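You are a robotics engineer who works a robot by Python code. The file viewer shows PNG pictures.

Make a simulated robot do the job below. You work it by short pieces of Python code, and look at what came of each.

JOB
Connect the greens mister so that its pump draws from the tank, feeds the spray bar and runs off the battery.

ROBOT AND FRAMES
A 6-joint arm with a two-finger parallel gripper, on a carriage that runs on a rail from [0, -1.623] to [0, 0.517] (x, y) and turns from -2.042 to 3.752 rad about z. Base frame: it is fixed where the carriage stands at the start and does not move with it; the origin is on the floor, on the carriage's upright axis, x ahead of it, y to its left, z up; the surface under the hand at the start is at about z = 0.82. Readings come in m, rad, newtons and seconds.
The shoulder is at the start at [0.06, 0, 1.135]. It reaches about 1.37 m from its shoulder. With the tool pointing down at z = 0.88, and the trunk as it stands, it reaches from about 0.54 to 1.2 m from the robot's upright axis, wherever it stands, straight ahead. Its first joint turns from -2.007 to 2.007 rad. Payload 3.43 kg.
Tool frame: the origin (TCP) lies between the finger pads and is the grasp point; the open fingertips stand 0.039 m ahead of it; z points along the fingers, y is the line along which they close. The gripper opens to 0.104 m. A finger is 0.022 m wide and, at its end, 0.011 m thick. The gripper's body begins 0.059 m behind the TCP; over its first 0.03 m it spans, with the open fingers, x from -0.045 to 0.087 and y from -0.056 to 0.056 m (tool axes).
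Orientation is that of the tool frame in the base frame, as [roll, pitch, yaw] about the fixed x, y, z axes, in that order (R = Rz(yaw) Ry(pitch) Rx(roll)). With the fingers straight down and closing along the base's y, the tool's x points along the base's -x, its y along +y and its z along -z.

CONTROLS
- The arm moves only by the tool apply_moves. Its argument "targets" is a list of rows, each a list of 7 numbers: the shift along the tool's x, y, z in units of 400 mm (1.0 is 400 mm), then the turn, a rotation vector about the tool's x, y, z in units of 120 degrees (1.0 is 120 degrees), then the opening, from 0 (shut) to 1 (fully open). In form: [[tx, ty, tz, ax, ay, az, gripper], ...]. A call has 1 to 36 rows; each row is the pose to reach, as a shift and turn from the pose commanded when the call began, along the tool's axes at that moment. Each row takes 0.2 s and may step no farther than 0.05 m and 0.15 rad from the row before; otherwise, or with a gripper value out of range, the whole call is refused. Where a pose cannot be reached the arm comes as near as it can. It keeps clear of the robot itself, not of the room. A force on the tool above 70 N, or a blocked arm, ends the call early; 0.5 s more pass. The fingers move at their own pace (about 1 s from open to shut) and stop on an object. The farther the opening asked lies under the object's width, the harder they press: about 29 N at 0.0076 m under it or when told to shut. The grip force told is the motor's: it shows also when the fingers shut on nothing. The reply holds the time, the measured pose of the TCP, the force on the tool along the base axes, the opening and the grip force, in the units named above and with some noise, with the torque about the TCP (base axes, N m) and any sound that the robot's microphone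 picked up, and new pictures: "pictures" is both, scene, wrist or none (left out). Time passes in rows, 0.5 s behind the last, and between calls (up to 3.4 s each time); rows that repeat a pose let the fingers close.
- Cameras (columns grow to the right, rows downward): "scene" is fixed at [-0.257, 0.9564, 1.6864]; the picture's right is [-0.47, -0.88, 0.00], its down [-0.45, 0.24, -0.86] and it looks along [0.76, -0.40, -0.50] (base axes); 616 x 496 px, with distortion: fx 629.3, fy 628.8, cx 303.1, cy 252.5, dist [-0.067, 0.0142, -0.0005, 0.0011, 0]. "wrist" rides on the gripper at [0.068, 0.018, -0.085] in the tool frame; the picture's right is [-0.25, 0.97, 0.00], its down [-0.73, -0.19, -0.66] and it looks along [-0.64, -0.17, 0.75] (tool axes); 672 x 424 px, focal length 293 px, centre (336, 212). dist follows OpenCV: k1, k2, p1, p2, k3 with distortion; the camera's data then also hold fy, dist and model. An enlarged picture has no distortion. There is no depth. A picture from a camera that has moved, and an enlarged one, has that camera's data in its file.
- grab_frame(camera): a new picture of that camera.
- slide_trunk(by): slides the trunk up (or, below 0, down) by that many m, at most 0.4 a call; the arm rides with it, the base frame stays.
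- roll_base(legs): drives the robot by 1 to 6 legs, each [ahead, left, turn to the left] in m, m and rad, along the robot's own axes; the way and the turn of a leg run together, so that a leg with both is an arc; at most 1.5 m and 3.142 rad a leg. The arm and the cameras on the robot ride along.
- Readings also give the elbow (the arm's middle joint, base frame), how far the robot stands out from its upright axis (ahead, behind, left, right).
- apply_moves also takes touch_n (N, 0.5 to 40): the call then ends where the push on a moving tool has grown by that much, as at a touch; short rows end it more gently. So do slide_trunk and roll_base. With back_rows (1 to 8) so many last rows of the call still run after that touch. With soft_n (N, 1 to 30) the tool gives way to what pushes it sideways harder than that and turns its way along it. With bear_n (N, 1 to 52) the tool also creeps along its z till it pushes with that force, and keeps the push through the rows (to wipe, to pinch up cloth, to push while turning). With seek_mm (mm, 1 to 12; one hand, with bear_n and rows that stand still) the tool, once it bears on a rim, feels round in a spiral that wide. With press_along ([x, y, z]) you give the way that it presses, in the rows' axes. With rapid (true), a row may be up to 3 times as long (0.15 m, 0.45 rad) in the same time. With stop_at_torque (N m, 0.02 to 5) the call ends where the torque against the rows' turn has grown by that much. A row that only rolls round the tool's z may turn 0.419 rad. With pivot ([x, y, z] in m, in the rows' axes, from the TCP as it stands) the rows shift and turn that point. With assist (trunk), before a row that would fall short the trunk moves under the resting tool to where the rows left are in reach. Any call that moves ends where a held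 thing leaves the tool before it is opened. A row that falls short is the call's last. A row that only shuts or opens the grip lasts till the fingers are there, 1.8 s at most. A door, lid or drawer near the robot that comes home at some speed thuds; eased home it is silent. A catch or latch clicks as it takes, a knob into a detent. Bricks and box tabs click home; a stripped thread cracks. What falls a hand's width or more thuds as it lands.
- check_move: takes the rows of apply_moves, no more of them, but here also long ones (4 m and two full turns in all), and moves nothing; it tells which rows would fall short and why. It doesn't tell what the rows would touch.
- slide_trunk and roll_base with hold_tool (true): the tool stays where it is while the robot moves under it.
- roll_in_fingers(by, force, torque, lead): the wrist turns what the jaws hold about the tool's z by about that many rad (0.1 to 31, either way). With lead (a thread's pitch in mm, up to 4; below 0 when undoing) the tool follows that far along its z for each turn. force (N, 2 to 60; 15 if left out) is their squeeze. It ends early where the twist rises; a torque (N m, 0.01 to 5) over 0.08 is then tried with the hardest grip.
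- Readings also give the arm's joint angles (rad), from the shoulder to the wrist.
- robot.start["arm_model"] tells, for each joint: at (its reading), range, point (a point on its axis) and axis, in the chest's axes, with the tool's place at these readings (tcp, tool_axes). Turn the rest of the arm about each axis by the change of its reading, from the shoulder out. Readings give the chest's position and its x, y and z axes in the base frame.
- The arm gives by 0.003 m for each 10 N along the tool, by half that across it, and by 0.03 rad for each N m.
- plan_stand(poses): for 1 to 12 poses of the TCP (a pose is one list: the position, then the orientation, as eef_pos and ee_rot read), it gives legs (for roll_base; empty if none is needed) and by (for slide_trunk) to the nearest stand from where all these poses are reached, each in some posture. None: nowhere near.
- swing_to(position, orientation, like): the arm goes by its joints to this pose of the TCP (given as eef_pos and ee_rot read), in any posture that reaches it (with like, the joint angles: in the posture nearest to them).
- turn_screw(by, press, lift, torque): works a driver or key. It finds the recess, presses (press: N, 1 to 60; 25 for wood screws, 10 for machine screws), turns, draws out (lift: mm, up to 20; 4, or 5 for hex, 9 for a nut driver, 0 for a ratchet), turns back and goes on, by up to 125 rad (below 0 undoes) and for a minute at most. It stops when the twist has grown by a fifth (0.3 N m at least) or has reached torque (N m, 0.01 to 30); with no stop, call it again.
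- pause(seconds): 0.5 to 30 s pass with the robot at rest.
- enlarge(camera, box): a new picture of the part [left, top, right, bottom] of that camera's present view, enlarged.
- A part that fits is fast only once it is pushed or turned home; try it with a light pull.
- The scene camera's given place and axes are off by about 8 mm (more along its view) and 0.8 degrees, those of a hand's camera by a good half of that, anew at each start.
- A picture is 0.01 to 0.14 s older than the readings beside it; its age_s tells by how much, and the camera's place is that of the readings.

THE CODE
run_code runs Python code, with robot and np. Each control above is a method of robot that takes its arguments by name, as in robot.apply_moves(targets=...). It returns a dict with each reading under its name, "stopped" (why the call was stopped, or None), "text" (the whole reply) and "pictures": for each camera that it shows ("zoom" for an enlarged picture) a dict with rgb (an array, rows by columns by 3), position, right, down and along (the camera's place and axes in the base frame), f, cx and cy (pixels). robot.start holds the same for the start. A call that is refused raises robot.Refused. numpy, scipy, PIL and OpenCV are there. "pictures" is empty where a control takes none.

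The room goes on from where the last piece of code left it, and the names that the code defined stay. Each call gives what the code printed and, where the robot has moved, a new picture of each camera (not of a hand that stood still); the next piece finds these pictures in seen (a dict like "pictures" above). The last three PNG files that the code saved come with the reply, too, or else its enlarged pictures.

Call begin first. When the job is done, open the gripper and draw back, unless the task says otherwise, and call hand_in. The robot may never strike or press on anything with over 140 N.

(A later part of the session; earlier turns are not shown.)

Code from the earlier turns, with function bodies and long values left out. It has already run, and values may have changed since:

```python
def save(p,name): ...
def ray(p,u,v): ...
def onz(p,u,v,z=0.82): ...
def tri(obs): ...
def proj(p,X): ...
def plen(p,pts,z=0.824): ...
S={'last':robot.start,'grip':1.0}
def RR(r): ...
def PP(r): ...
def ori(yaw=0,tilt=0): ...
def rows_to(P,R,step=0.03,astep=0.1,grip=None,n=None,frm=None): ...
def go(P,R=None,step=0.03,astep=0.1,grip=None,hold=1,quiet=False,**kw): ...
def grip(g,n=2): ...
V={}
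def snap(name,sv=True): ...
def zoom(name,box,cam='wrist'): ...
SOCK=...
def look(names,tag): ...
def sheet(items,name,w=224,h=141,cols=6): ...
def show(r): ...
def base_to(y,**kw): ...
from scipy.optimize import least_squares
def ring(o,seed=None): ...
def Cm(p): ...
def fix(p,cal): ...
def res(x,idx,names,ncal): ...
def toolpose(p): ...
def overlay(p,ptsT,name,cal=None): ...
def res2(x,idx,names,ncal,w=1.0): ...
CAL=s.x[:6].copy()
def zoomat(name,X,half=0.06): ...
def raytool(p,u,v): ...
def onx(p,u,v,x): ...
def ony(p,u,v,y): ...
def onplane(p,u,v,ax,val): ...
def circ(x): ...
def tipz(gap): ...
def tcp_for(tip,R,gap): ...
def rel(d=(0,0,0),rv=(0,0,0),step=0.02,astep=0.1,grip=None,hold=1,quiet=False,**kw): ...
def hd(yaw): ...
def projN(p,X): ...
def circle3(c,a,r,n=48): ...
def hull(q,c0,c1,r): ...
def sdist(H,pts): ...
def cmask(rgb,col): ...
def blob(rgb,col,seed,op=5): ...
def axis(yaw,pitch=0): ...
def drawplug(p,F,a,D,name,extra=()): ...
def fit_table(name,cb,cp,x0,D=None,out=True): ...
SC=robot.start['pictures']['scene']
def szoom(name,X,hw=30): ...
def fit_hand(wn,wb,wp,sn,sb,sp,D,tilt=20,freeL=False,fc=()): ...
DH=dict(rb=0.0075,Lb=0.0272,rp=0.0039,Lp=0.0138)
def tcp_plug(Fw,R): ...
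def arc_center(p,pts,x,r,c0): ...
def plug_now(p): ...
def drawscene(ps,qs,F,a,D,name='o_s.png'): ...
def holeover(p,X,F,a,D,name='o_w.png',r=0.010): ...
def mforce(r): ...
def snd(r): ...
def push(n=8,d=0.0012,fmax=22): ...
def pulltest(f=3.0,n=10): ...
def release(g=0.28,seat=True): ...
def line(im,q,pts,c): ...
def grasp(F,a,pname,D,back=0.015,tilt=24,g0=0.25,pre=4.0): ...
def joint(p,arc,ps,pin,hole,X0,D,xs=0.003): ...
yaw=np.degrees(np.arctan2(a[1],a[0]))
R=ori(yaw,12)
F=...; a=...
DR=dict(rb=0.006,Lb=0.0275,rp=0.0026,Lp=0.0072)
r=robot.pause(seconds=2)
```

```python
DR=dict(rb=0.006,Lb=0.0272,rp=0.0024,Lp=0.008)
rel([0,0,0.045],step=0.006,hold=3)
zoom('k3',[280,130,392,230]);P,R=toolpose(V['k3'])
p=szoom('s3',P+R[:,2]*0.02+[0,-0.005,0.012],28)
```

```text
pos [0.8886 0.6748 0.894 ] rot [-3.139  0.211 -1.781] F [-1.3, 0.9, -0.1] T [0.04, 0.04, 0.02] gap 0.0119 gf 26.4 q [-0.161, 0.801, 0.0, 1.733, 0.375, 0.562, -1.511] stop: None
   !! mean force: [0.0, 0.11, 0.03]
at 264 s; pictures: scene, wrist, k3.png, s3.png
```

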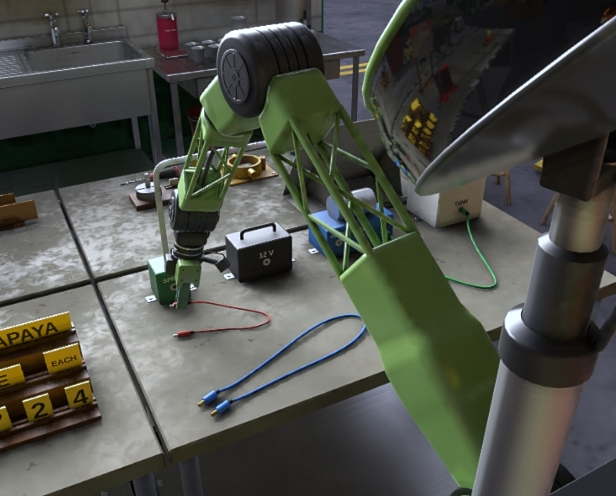

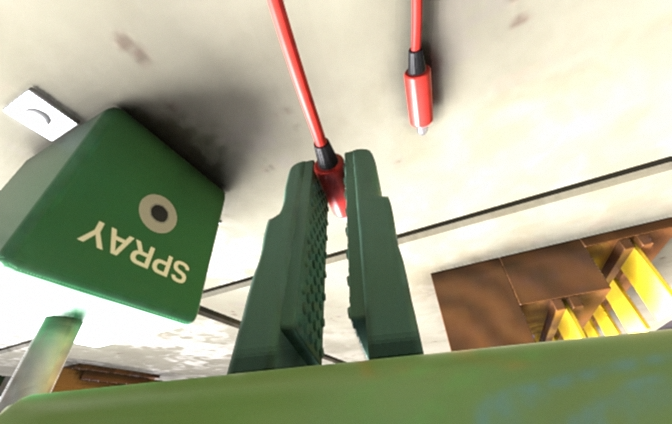

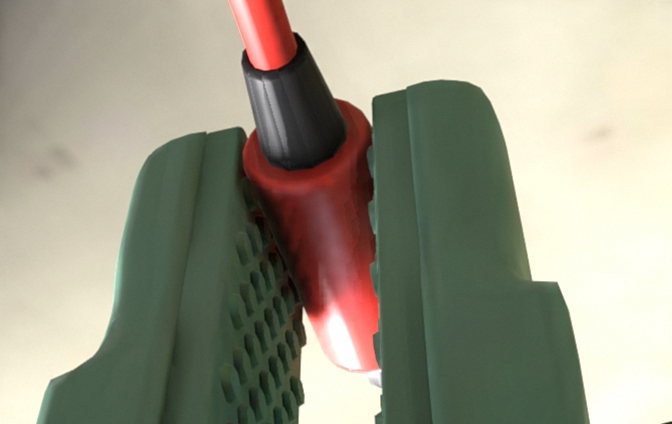

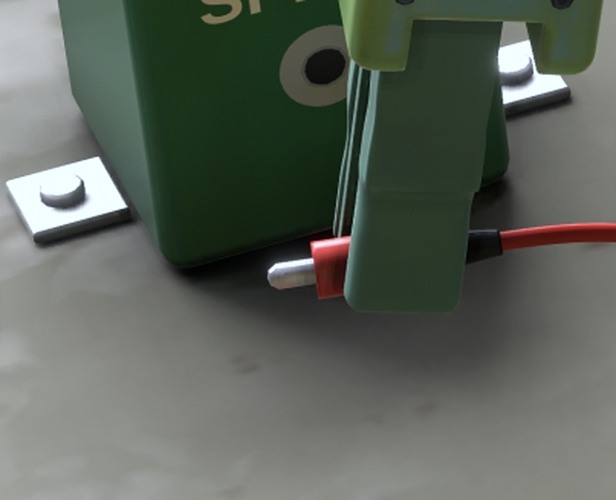

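```python
Ft,at,d=fit_hand('k3',[(243,152),(247,178),(280,255),(308,322),(330,362),(352,372),(375,370),(345,100),(362,112)],[(369,379),(378,386)],
 's3',[(311,241),(330,238),(348,237),(319,299),(342,296),(315,270)],[(280,263),(308,259),(280,290),(312,286)],DR,tilt=12)
go([0.87,0.62,1.02],ori(60,12),step=0.015,astep=0.06)
go([0.85,0.50,1.05],ori(15,12),step=0.015,astep=0.06)
base_to(0.25)
r=robot.pause(seconds=1);S['last']=r
zoom('s4',[230,150,430,330],'scene');
```

```text
x [ -0.0167  -0.0005   0.0237  12.1556  -0.3132  93.3799 -50.1514] 
sd [0.0005 0.0002 0.0006 0.6932 0.3484 2.9102 1.9978] 
res [-0.7  0.1  0.   0.5  0.1  0.1 -1.3  0.5 -0.5  0.   1.   1.2  1.3 -1.1  0.1 -0.8 -0.1  2.   1.6  2.3  3.5 -1.2 -0.4  0.5 -0.3  0. ]
pos [0.8695 0.6201 1.0217] rot [ 3.138  0.211 -2.097] F [-0.2, 0.0, 0.4] T [-0.01, -0.05, 0.0] gap 0.0119 gf 26.9 q [-0.105, 0.632, 0.0, 1.761, 0.288, 0.646, -1.161] stop: None
pos [0.8488 0.5008 1.0491] rot [-3.134  0.21  -2.88 ] F [-0.6, -0.5, 0.0] T [-0.01, 0.0, 0.0] gap 0.0121 gf 27.0 q [0.01, 0.555, 0.0, 1.855, 0.099, 0.531, -0.353] stop: None
pos [0.8479 0.2679 1.0483] rot [-3.136  0.209 -2.872] F [0.1, -0.1, 0.0] T [0.02, 0.0, -0.04] gap 0.0114 gf 26.1 q [0.01, 0.555, 0.0, 1.855, 0.101, 0.531, -0.353] stop: None
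base [-0.0004, 0.258, 0.007]
at 274 s; pictures: scene, wrist, o_w.png, o_s.png, s4.png
```

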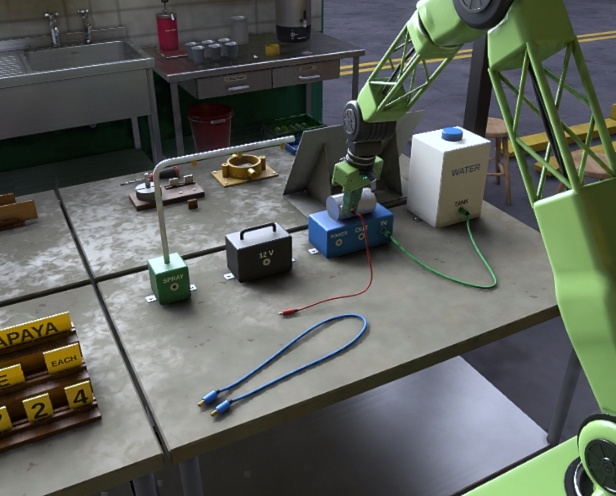

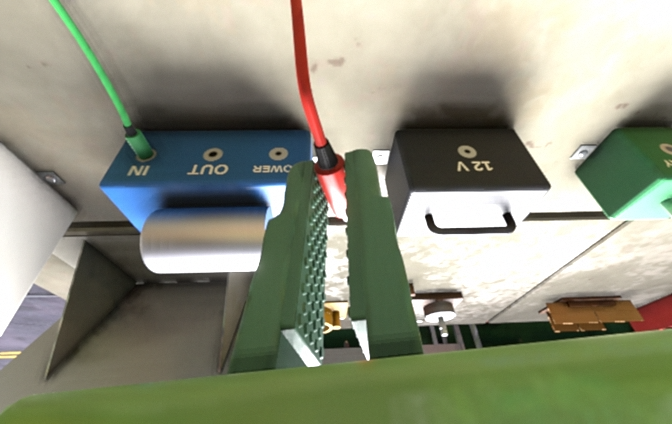

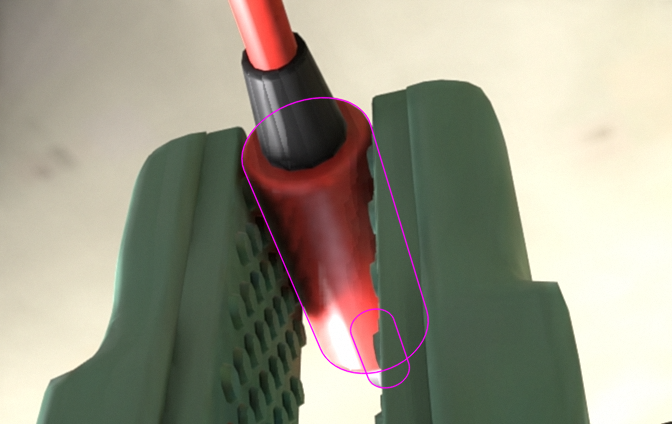

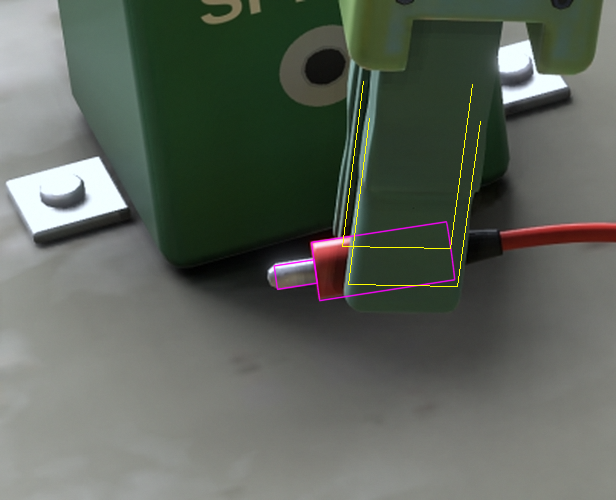

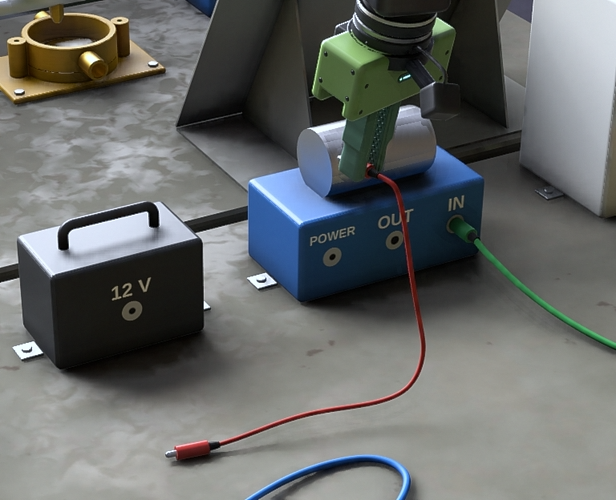

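```python
HF=np.array([-0.0165,-0.0004,0.0235]);HT=12.2
R=ori(0,HT)
go([0.89,0.225,0.93],R,step=0.012,astep=0.05)
go(tcp_plug(SOCK['POWER']+[-0.026,0,0],R),R,step=0.008,hold=3)
p=zoom('i2',[285,140,425,250]);F,a=plug_now(p);print(F,a)
holeover(p,F+a*(0.9795-F[0]),F,a,DR)
ps=szoom('s6',SOCK['POWER']+[-0.015,0.0,0.015],30)
```

```text
pos [0.8899 0.225  0.9293] rot [ 3.14   0.218 -3.139] F [-0.4, -0.2, 0.3] T [-0.03, 0.06, 0.0] gap 0.0114 gf 26.3 q [0.052, 0.723, 0.0, 1.829, 0.026, 0.372, -0.068] stop: None
pos [0.9323 0.215  0.8842] rot [3.14  0.211 3.137] F [0.1, -1.0, -0.3] T [-0.01, 0.0, 0.0] gap 0.0114 gf 26.0 q [0.059, 0.813, 0.0, 1.733, 0.033, 0.384, -0.077] stop: None
   !! mean force: [0.39, 0.2, -0.3]
[0.9538 0.2157 0.8637] [ 1.     -0.0034 -0.0023]
at 279 s; pictures: scene, wrist, i2.png, o_w.png, s6.png
```

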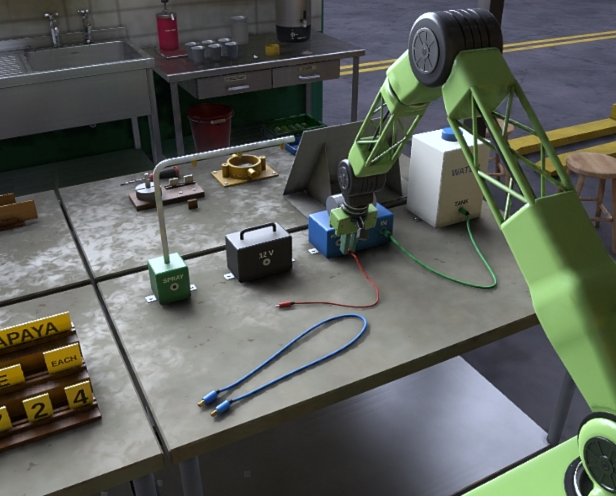

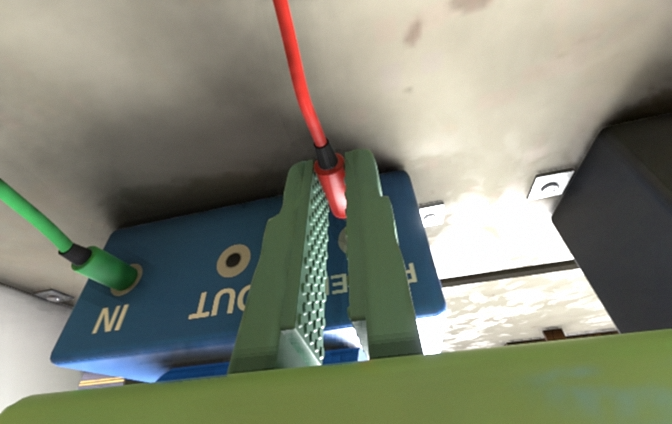

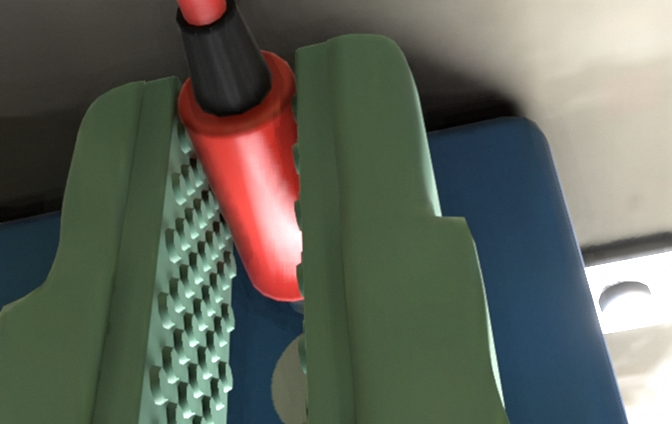

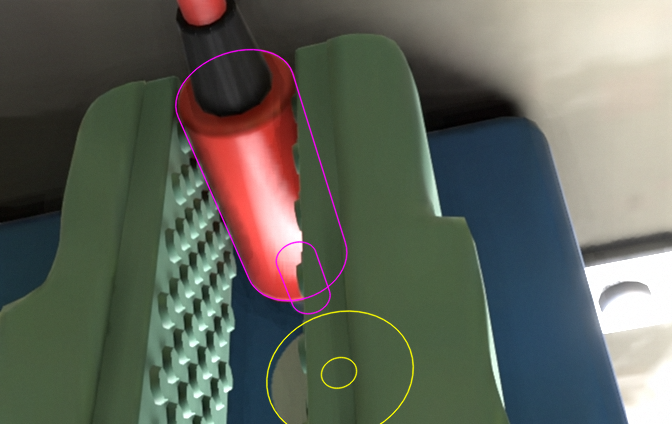

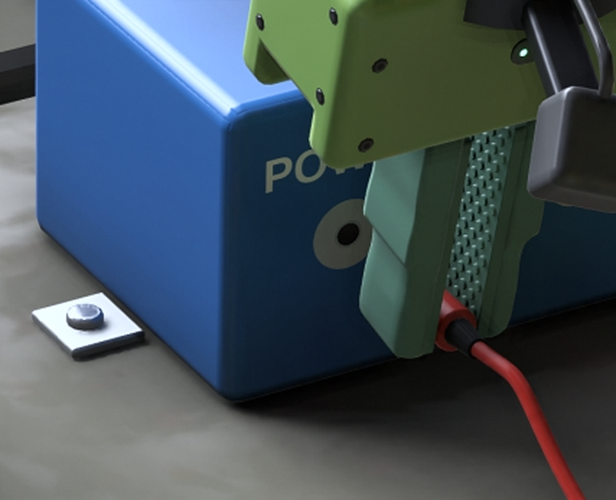

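```python
def ringpos(n,x=None):
    z=zoomat('rg',SOCK[n],0.03);o=dict(p=fix(z,CAL),n=n);ring(o)
    x=SOCK[n][0] if x is None else x
    Q=np.array([onplane(o['p'],u,v,0,x) for u,v in o['cont'][::4]])[:,1:]
    s=least_squares(lambda c:(np.linalg.norm(Q-c[:2],axis=1)-c[2])*1000,[*SOCK[n][1:],0.01],loss='soft_l1',f_scale=0.2)
    Fz,az=plug_now(z);print(n,s.x,'rms',np.sqrt(np.mean(s.fun**2)).round(2),'plug',Fz)
    return np.r_[x,s.x[:2]],Fz,az
c,e=arc_center(p,[(273,386),(278,361),(296,338),(277,408),(286,423)],0.9795,0.010,SOCK['POWER']);print(c,e,c-(F+a*(c[0]-F[0])))
c,Fz,az=ringpos('OUT');dd=c+[0,0.070,0]-(Fz+az*(c[0]-Fz[0]));print(dd)
rel([0.011,dd[1],dd[2]],step=0.004,hold=3)
p=zoom('i2',[290,160,402,260]);F,a=plug_now(p);print(F,a)
holeover(p,F+a*(0.9795-F[0]),F,a,DR)
c,Fz,az=ringpos('OUT');dd=c+[0,0.070,0]-(Fz+az*(c[0]-Fz[0]));print(dd)
ps=szoom('s6',SOCK['POWER']+[-0.015,0.0,0.015],30)
```

```text
[0.9795 0.2164 0.8647] [-0.0601  0.0792 -0.026  -0.0243  0.034 ] [0.     0.0008 0.001 ]
OUT [0.1463 0.8648 0.01  ] rms 0.04 plug [0.9538 0.2157 0.8637]
[0.     0.0007 0.0011]
pos [0.9439 0.2172 0.8852] rot [3.14  0.211 3.137] F [0.1, -0.3, -0.3] T [0.0, 0.0, 0.0] gap 0.0114 gf 25.9 q [0.058, 0.82, 0.0, 1.705, 0.03, 0.405, -0.072] stop: None
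   !! mean force: [-0.08, 0.32, -0.68]
[0.9646 0.2158 0.8655] [ 1.     -0.0066 -0.0041]
OUT [0.1454 0.8645 0.01  ] rms 0.05 plug [0.9646 0.2158 0.8655]
[ 0.     -0.0003 -0.001 ]
at 280 s; pictures: scene, wrist, o_w.png, rg.png, s6.png
```

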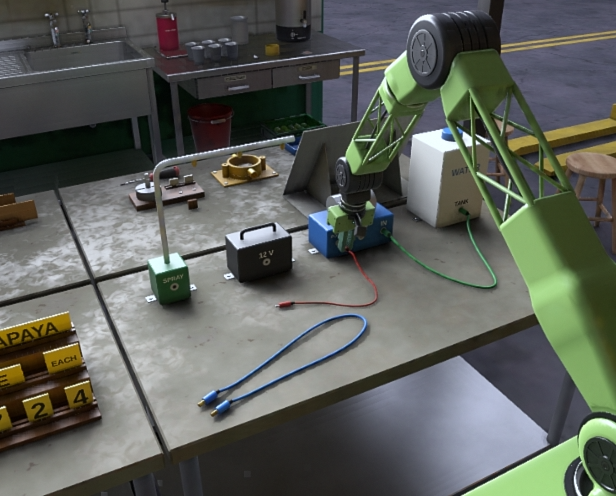

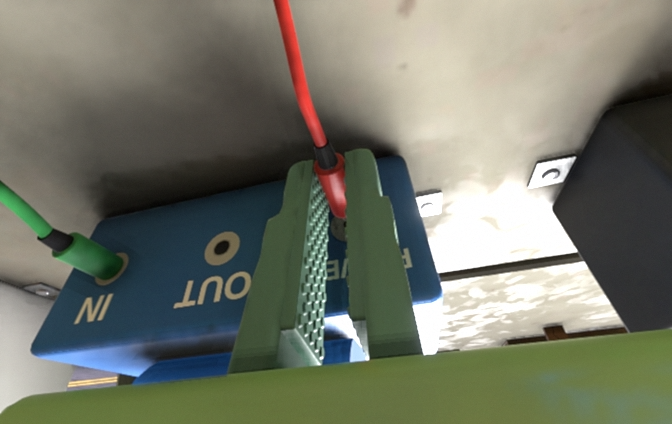

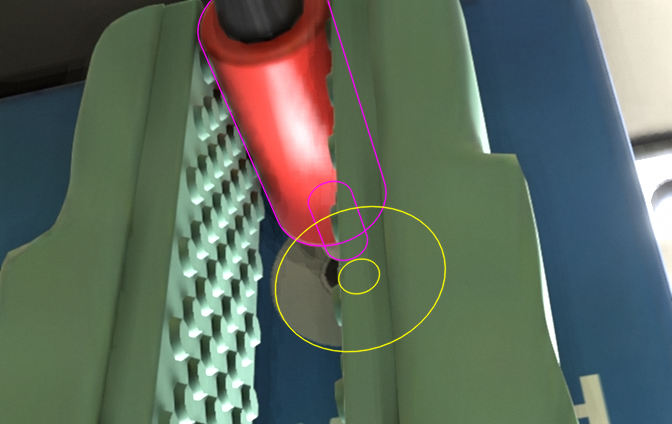

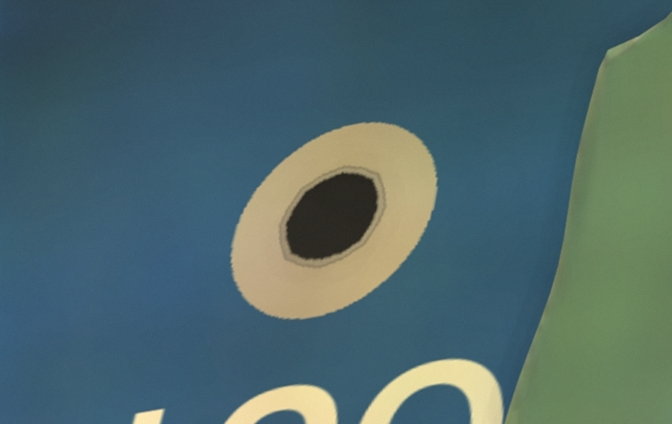

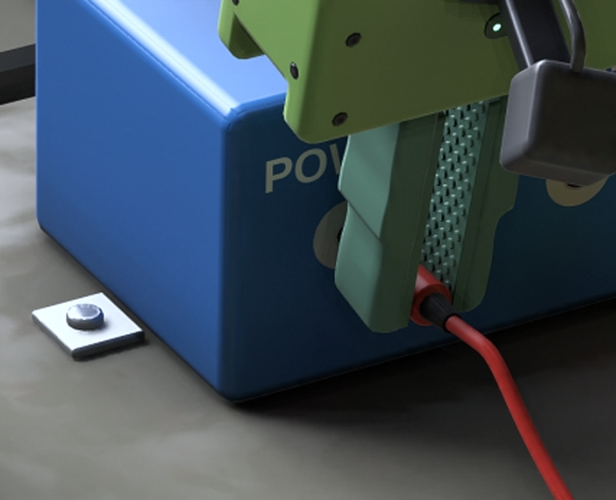

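```python
rel([0.002,-0.0003,-0.0008],step=0.004,hold=3)
c,Fz,az=ringpos('OUT');dd=c+[0,0.070,0]-(Fz+az*(c[0]-Fz[0]));print(dd)
if np.abs(dd).max()>0.0006:
    rel([0,dd[1],dd[2]],hold=3);c,Fz,az=ringpos('OUT');dd=c+[0,0.070,0]-(Fz+az*(c[0]-Fz[0]));print(dd)
r=rel([0.013,0,0],step=0.0008,touch_n=4.5)
p=zoom('i3',[290,160,402,260]);F,a=plug_now(p);print(F,a)
holeover(p,F+a*(0.9795-F[0]),F,a,DR)
c,Fz,az=ringpos('OUT');dd=c+[0,0.070,0]-(Fz+az*(c[0]-Fz[0]));print(dd)
```

```text
pos [0.9455 0.2166 0.884 ] rot [3.14  0.211 3.137] F [0.2, 0.9, -0.2] T [0.0, 0.04, 0.02] gap 0.0114 gf 26.4 q [0.058, 0.824, 0.0, 1.7, 0.03, 0.408, -0.072] stop: None
   !! mean force: [-0.36, 0.26, 0.0]
OUT [0.1464 0.8636 0.01  ] rms 0.04 plug [0.9666 0.2167 0.8647]
[ 0.     -0.0003 -0.0011]
pos [0.9461 0.2167 0.8828] rot [3.14  0.211 3.137] F [-0.2, 0.1, -0.5] T [0.03, 0.04, 0.03] gap 0.0114 gf 26.5 q [0.059, 0.826, 0.0, 1.702, 0.031, 0.405, -0.073] stop: None
   !! mean force: [0.14, -0.29, 0.26]
OUT [0.147  0.8638 0.01  ] rms 0.04 plug [0.9667 0.216  0.8625]
[0.     0.001  0.0014]
pos [0.9503 0.2173 0.8836] rot [3.138 0.213 3.139] F [-0.9, 0.3, 2.7] T [0.0, -0.05, 0.05] gap 0.0114 gf 26.2 q [0.059, 0.829, 0.0, 1.691, 0.031, 0.41, -0.075] stop: stopped in row 8: the force on the tool changed by as much as was asked; the commanded pose now lies on the row's line, as far along as the tool got
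   !! stopped in row 8: the force on the tool changed by as much as was asked; the commanded pose now lies on the row's line, as far along as the tool got
[0.9711 0.2145 0.8628] [ 1.     -0.0053 -0.0012]
OUT [0.1454 0.8637 0.01  ] rms 0.05 plug [0.9711 0.2145 0.8628]
[0.     0.0009 0.0009]
at 284 s; pictures: scene, wrist, i3.png, o_w.png, rg.png
```

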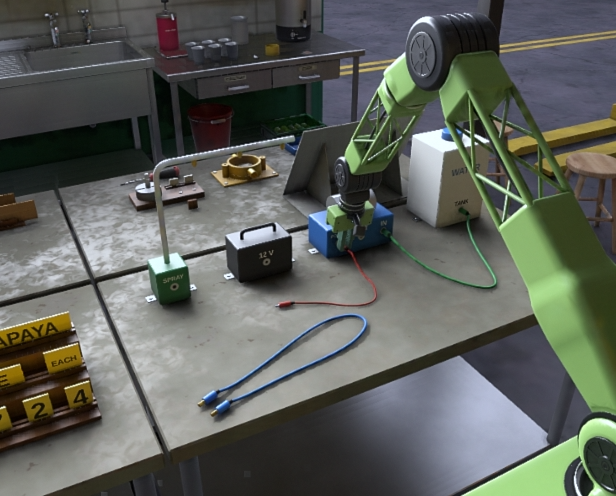

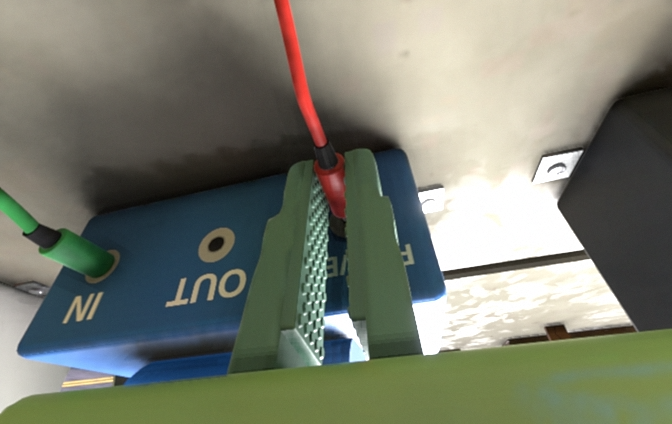

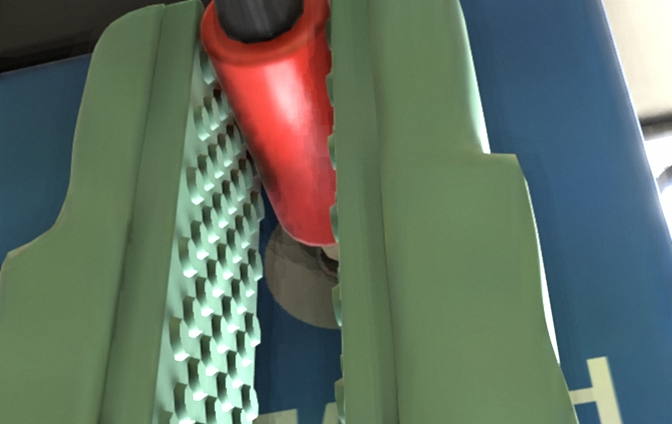

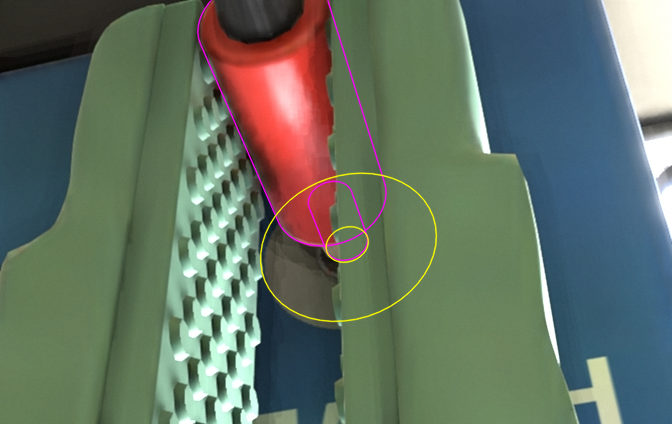

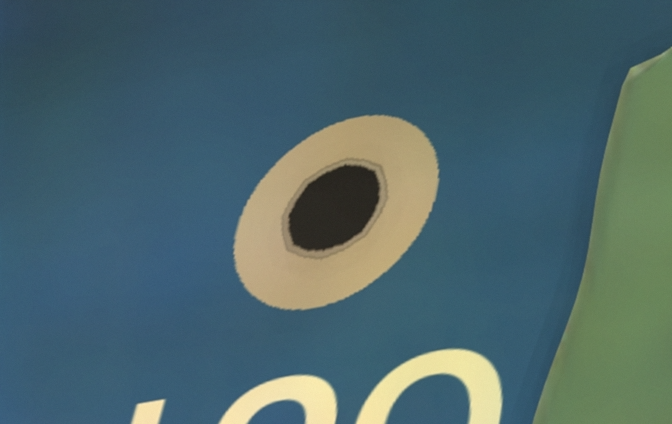

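```python
def push(n=8,d=0.0012,fmax=22):
    for i in range(n):
        Fm=mforce(S['last']);lat=np.clip(Fm*0.00014,-0.0007,0.0007);lat[abs(Fm)<1.2]=0
        r=rel([d,lat[1],lat[2]],hold=3,quiet=True)
        print(PP(r),'F',mforce(r),'T',r['torque'],r['stopped'],snd(r))
        if -mforce(r)[0]>fmax or r['stopped']: break
rel([0,0.0004,0.0008],hold=3)
push(12,d=0.001,fmax=11)
p=zoom('i3',[290,140,402,240]);F,a=plug_now(p);print(F,a)
holeover(p,F+a*(0.9795-F[0]),F,a,DR)
```

```text
pos [0.9505 0.2176 0.8837] rot [3.14  0.211 3.136] F [-0.8, -2.8, 0.4] T [-0.06, 0.03, -0.08] gap 0.0114 gf 26.1 q [0.058, 0.829, 0.0, 1.689, 0.026, 0.414, -0.065] stop: None
   !! mean force: [-1.07, -2.18, 0.36]
[0.9505 0.217  0.8853] F [-0.9  -0.24 -0.52] T [0.02, -0.01, 0.02] None []
[0.9512 0.2171 0.8836] F [-2.54 -1.18 -0.41] T [-0.05, 0.06, -0.02] None []
[0.9517 0.2171 0.8836] F [-3.52 -1.53  0.12] T [-0.04, 0.07, -0.04] None []
[0.9533 0.2168 0.883 ] F [-4.85 -0.84 -0.2 ] T [0.0, 0.11, -0.07] None []
[0.9531 0.2162 0.8838] F [-7.    0.19 -0.48] T [-0.04, 0.11, 0.04] None []
[0.9535 0.2162 0.8839] F [-8.17  0.   -2.35] T [0.04, 0.2, 0.01] None []
[0.9536 0.2162 0.8838] F [-8.85  0.03 -0.73] T [0.0, 0.16, 0.01] None []
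[0.9551 0.216  0.8829] F [-11.38  -0.86  -0.47] T [-0.02, 0.21, -0.02] None []
[0.9764 0.2151 0.8645] [ 0.9999 -0.006  -0.0096]
at 292 s; pictures: scene, wrist, i3.png, o_w.png
```

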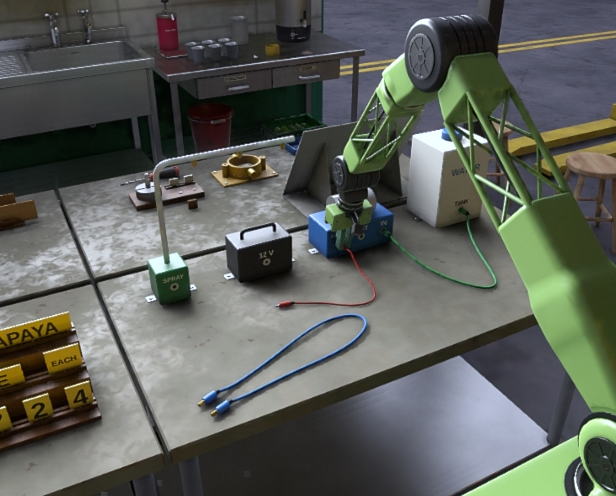

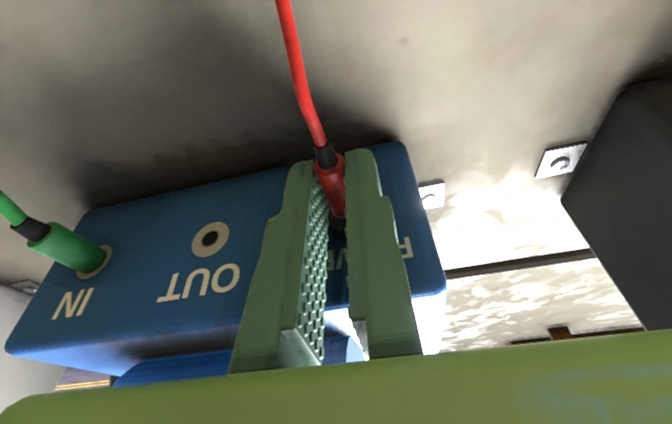

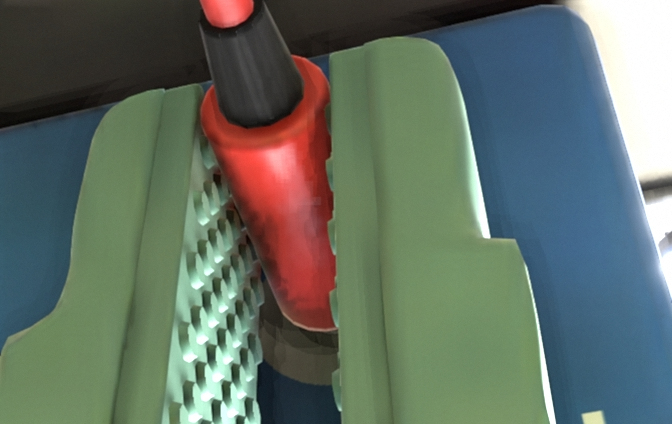

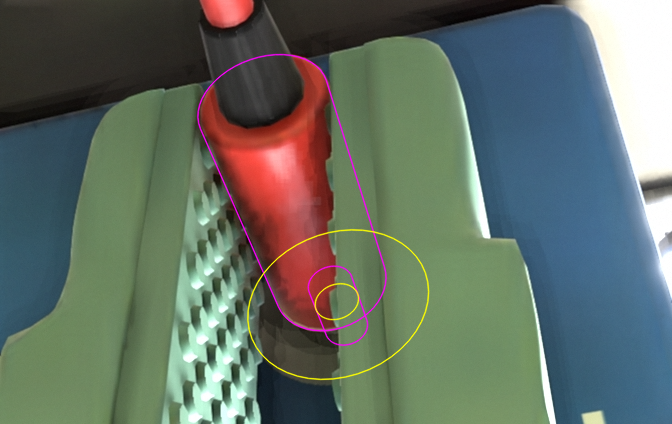

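```python
push(8,d=0.001,fmax=16)
p=zoom('i3',[290,140,402,240]);F,a=plug_now(p);print(F,a)
holeover(p,F,F,a,DR)
```

```text
[0.9576 0.2158 0.8834] F [-9.3  -1.27 -0.14] T [-0.03, 0.14, -0.05] None []
[0.9587 0.2155 0.8839] F [-8.87  1.05  0.17] T [0.03, 0.17, 0.01] None ['heard: snap']
[0.9592 0.216  0.884 ] F [-8.69 -0.79  0.27] T [0.0, 0.17, -0.03] None []
[0.9592 0.216  0.8841] F [-12.96  -1.49   0.43] T [-0.04, 0.16, -0.01] None []
[0.9594 0.2161 0.8842] F [-16.08  -1.23   0.69] T [-0.02, 0.27, -0.01] None []
[0.9805 0.2176 0.8633] [ 0.9999 -0.0067 -0.0154]
at 297 s; pictures: scene, wrist, i3.png, o_w.png
```

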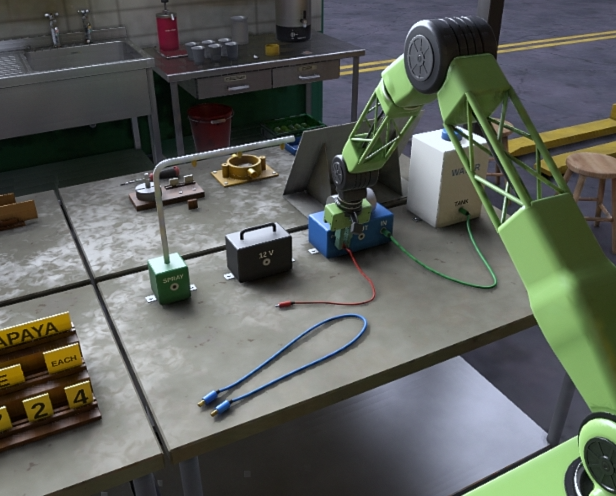

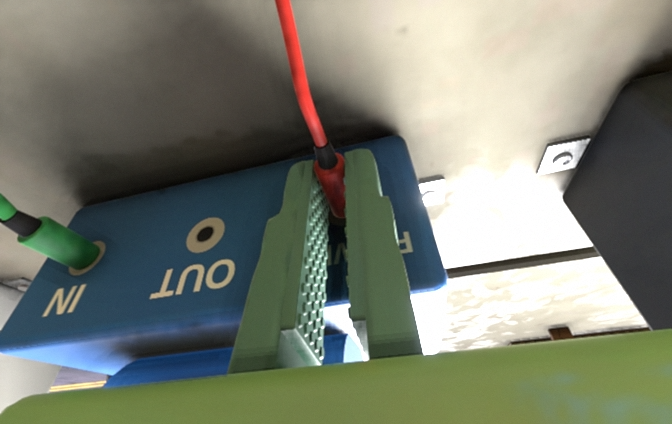

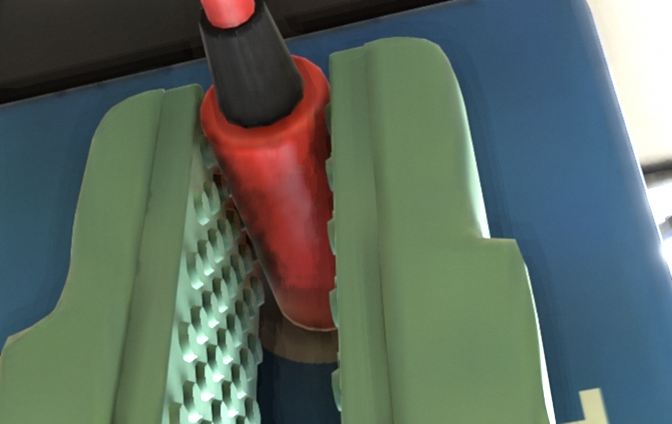

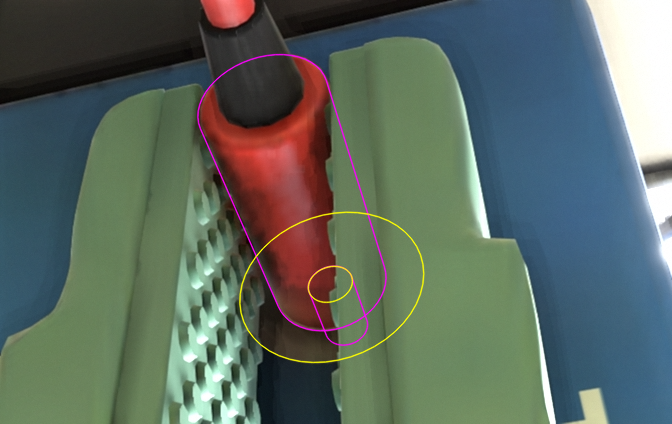

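```python
pulltest()
release(0.25)
zoomat('i4',SOCK['POWER']+[-0.012,0,0],0.04)
go([0.80,0.30,1.0],ori(30,10))
base_to(0.51)
print(onz(SC,199,405,0.8275),onz(SC,217,392,0.8275))
R=ori(108,10)
print(robot.check_move(targets=rows_to([0.64,0.68,0.90],R,n=5))['text'])
```

```text
[0.9593 0.216  0.8841] F [-10.89   0.65  -0.88] []
[0.9592 0.2159 0.884 ] F [-6.75  2.12  0.07] []
[0.9591 0.2159 0.8839] F [ 0.31  2.34 -0.55] []
[0.9591 0.2159 0.8839] F [ 4.54  2.5  -2.45] []
[0.9591 0.2159 0.8839] F [ 0.72  2.62 -1.82] []
[0.9591 0.2159 0.8839] F [ 0.43  2.68 -0.21] []
[0.9592 0.216  0.884 ] F [-4.64  1.28  0.35] []
pos [0.9592 0.2161 0.8839] rot [-3.141  0.21   3.138] F [0.9, -0.5, -0.7] T [0.02, 0.05, -0.02] gap 0.0256 gf 0.1 q [0.058, 0.838, 0.0, 1.662, 0.019, 0.433, -0.061] stop: None
   !! mean force: [-0.18, -0.04, -0.24]
pos [0.9486 0.2157 0.9326] rot [-3.141  0.21   3.138] F [1.2, 0.1, 0.8] T [0.02, 0.0, -0.02] gap 0.0256 gf 0.0 q [0.058, 0.777, 0.0, 1.672, 0.017, 0.483, -0.059] stop: None
   !! mean force: [0.12, -0.07, 0.28]
pos [0.7988 0.2998 1.0013] rot [ 3.139  0.175 -2.623] F [-0.6, 0.1, -0.5] T [0.04, 0.0, 0.03] gap 0.0256 gf 0.0 q [-0.024, 0.565, 0.0, 1.974, 0.192, 0.454, -0.654] stop: None
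pos [0.8003 0.5453 1.001 ] rot [ 3.14   0.175 -2.623] F [1.0, 0.0, 0.0] T [0.0, -0.03, 0.02] gap 0.0256 gf 0.0 q [-0.024, 0.565, 0.0, 1.974, 0.192, 0.456, -0.654] stop: None
base [-0.0028, 0.5015, 0.004]
[0.6235 0.7172 0.8275] [0.6414 0.6732 0.8275]
every row is in reach
at 310 s; pictures: scene, wrist, i4.png
```

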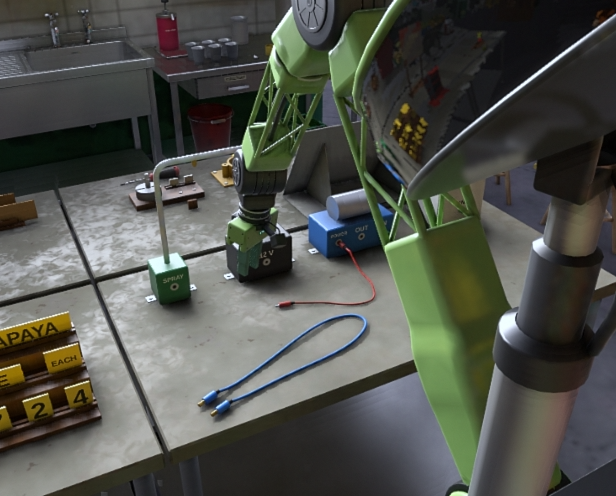

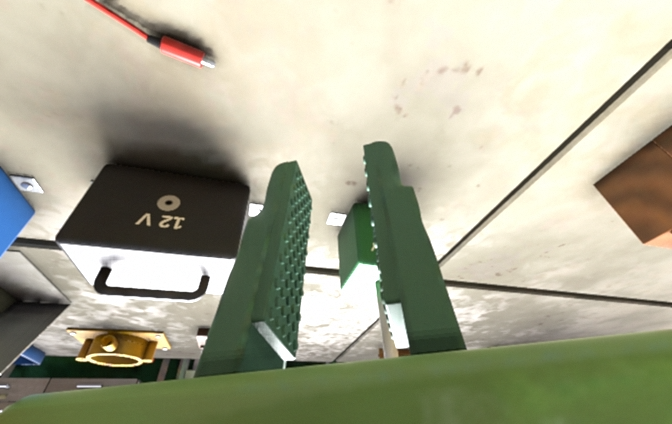

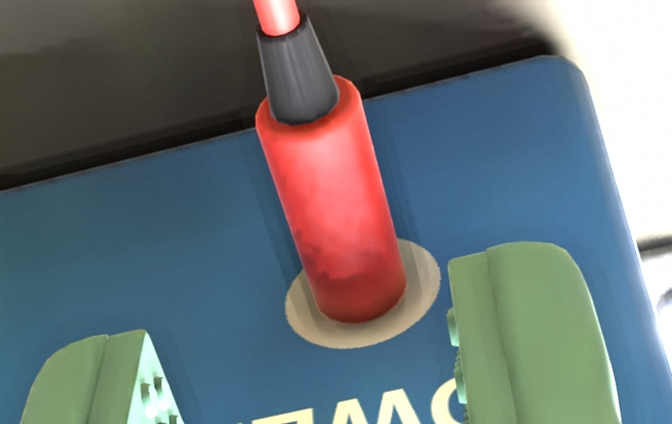

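```python
R=ori(111,13);a=hd(111);F=np.array([0.625,0.725,0.8275])
go([0.66,0.66,0.95],R,grip=0.28)
go(tcp_for(F-a*0.016+[0,0,0.03],R,0.028),R,hold=3,step=0.015)
zoomat('h3',F-a*0.01,0.05);
```

```text
pos [0.6601 0.661  0.9471] rot [-3.141  0.222 -1.204] F [0.1, 0.4, -0.6] T [0.01, -0.03, 0.0] gap 0.0287 gf 0.0 q [-0.171, 0.565, 0.0, 2.185, 0.489, 0.482, -2.204] stop: None
pos [0.6324 0.7013 0.8848] rot [-3.14   0.234 -1.203] F [0.5, -0.3, -0.3] T [-0.01, -0.01, 0.02] gap 0.0287 gf 0.1 q [-0.243, 0.649, 0.0, 2.253, 0.735, 0.351, -2.395] stop: None
   !! mean force: [0.21, -0.27, 0.3]
at 316 s; pictures: scene, wrist, h3.png
```

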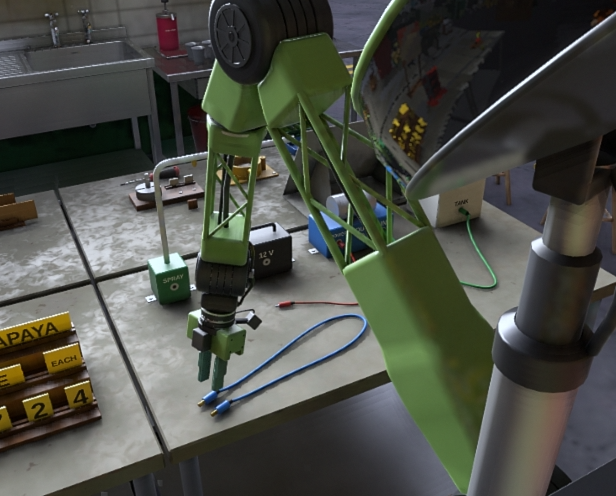

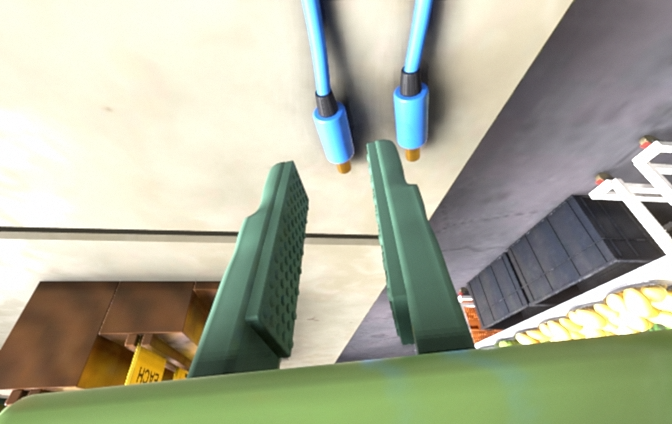

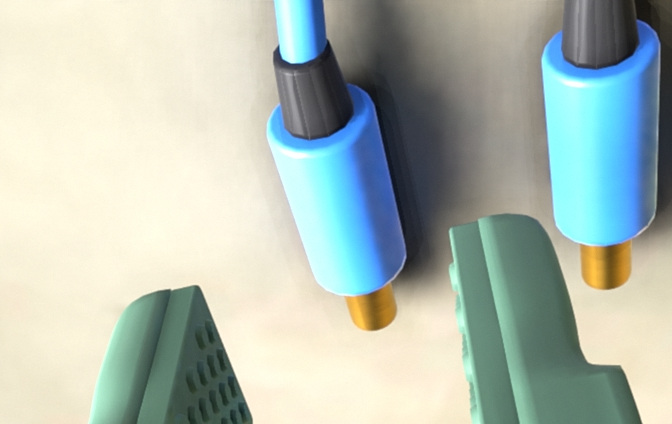

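```python
F,a,_=fit_table('h3',[(267,130),(290,200),(315,277),(330,292),(355,297),(390,283),(407,256),(392,185),(372,100),(353,84),(275,110)],[(346,300),(354,322),(372,331),(391,323),(397,307),(392,286)],[0.625,0.725,111],DH)
grasp(F,a,'h3',DH,back=0.016,tilt=14,g0=0.24)
rel([0,0,0.007],step=0.002,hold=3)
r=robot.pause(seconds=2);S['last']=r;show(r)
zoom('k4',[280,130,392,230]);
```

```text
h3 [  0.624    0.7244 109.1237] res 7.4 tool F [-0.0101 -0.0005  0.061 ] a [-0.9724 -0.0336  0.231 ]
pos [0.6322 0.7067 0.8502] rot [ 3.137  0.24  -1.238] F [0.0, -0.1, -0.1] T [0.0, 0.0, 0.0] gap 0.025 gf 0.0 q [-0.248, 0.705, 0.0, 2.26, 0.887, 0.311, -2.512] stop: None
   !! mean force: [-0.18, 0.02, -0.2]
pos [0.6321 0.7067 0.8503] rot [ 3.137  0.24  -1.238] F [-0.4, -0.9, -0.1] T [-0.01, 0.01, 0.02] gap 0.0177 gf 0.0 q [-0.248, 0.705, 0.0, 2.26, 0.887, 0.311, -2.512] stop: None
   !! mean force: [0.15, -0.23, 0.05]
pos [0.6316 0.7057 0.8451] rot [ 3.137  0.24  -1.238] F [-0.3, 0.1, 0.1] T [-0.03, -0.01, 0.01] gap 0.0177 gf 0.1 q [-0.248, 0.71, 0.0, 2.264, 0.911, 0.305, -2.538] stop: stopped in row 11: the force on the tool changed by as much as was asked; the commanded pose now lies on the row's line, as far along as the tool got
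   !! stopped in row 11: the force on the tool changed by as much as was asked; the commanded pose now lies on the row's line, as far along as the tool got
[0.6316 0.7058 0.8451] [-0.22  0.6   3.08]
pos [0.6317 0.7057 0.8446] rot [ 3.139  0.24  -1.238] F [0.9, 0.9, 2.3] T [0.02, 0.0, -0.04] gap 0.0147 gf 29.1 q [-0.246, 0.712, 0.0, 2.264, 0.92, 0.304, -2.548] stop: None
   !! mean force: [0.11, 0.45, 2.09]
expected F in tool [-0.0136  0.0005  0.023 ] [-0.9711  0.0021  0.2385]
pos [0.631  0.7063 0.8502] rot [ 3.139  0.24  -1.238] F [-0.1, -0.3, 0.0] T [-0.01, -0.01, -0.04] gap 0.0147 gf 28.4 q [-0.248, 0.703, 0.0, 2.264, 0.897, 0.309, -2.522] stop: None
   !! mean force: [0.12, -0.32, -0.3]
pos [0.631  0.7062 0.8502] rot [ 3.139  0.24  -1.238] F [-1.4, -0.5, 0.3] T [0.04, -0.05, 0.03] gap 0.0147 gf 28.7 q [-0.248, 0.703, 0.0, 2.264, 0.895, 0.309, -2.522] stop: None
   !! mean force: [0.13, -0.12, 0.03]
at 328 s; pictures: scene, wrist, o_h3.png, k2.png, k4.png
```

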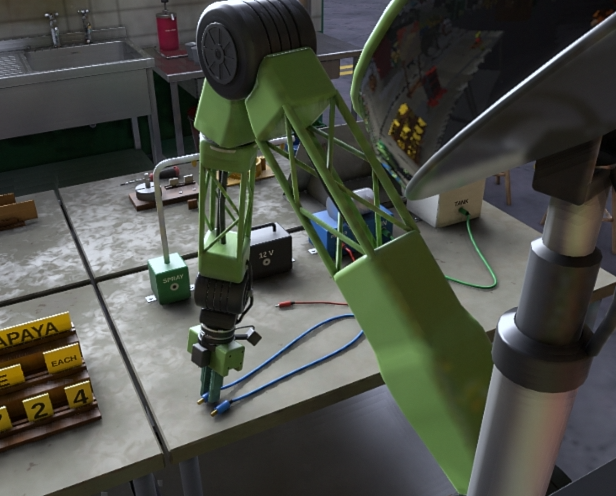

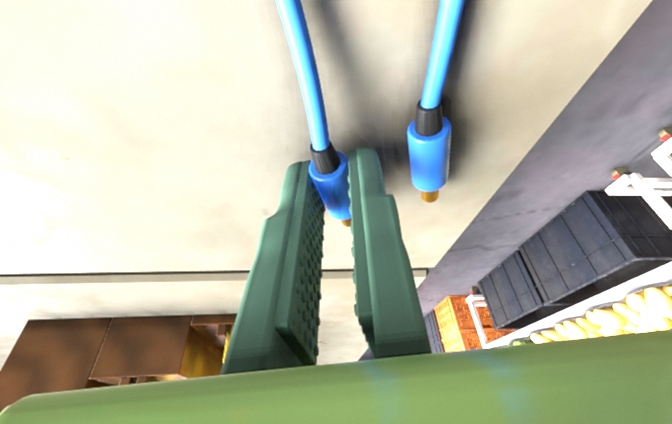

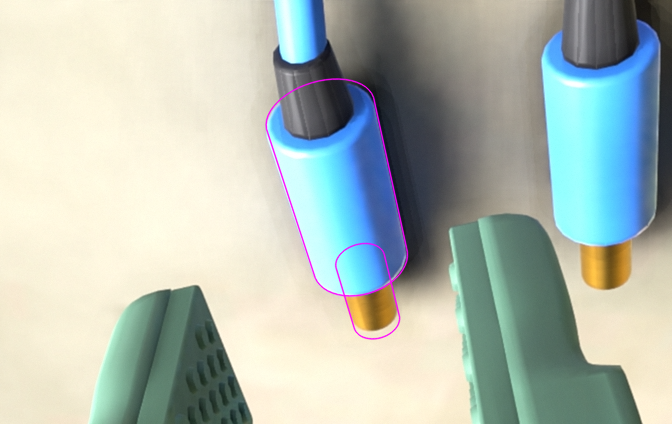

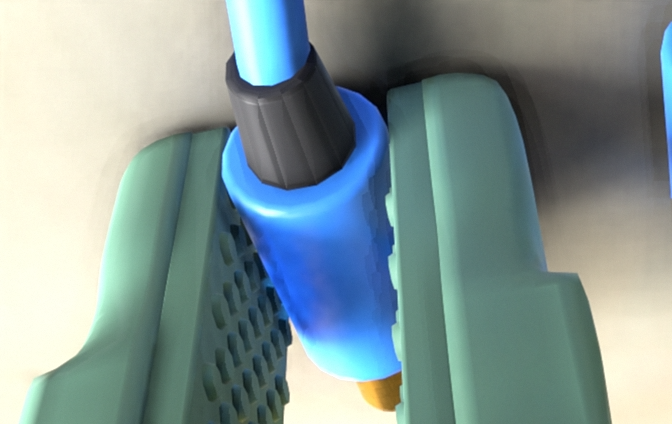

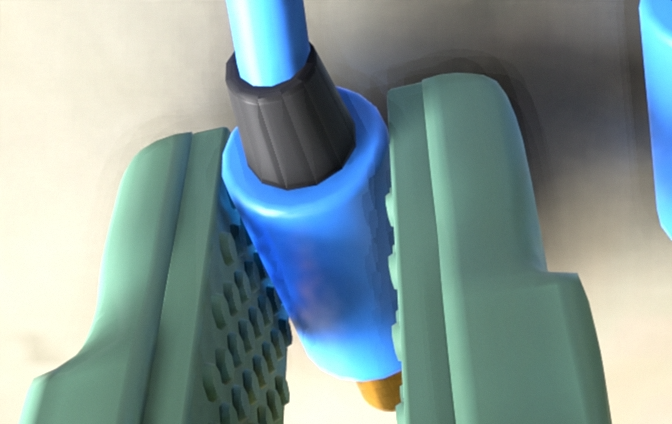

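```python
rel([0.01,0,0.045],step=0.006,hold=3)
zoom('k3',[280,130,392,240]);P,R=toolpose(V['k3'])
p=szoom('s3',P+R[:,2]*0.02+[0,-0.012,0.012],32)
```

```text
pos [0.6405 0.708  0.8967] rot [ 3.139  0.24  -1.238] F [-0.3, 0.2, -0.9] T [0.0, 0.0, 0.0] gap 0.0147 gf 29.0 q [-0.244, 0.635, 0.0, 2.231, 0.695, 0.38, -2.311] stop: None
   !! mean force: [0.02, 0.19, -0.09]
at 331 s; pictures: scene, wrist, k3.png, s3.png
```

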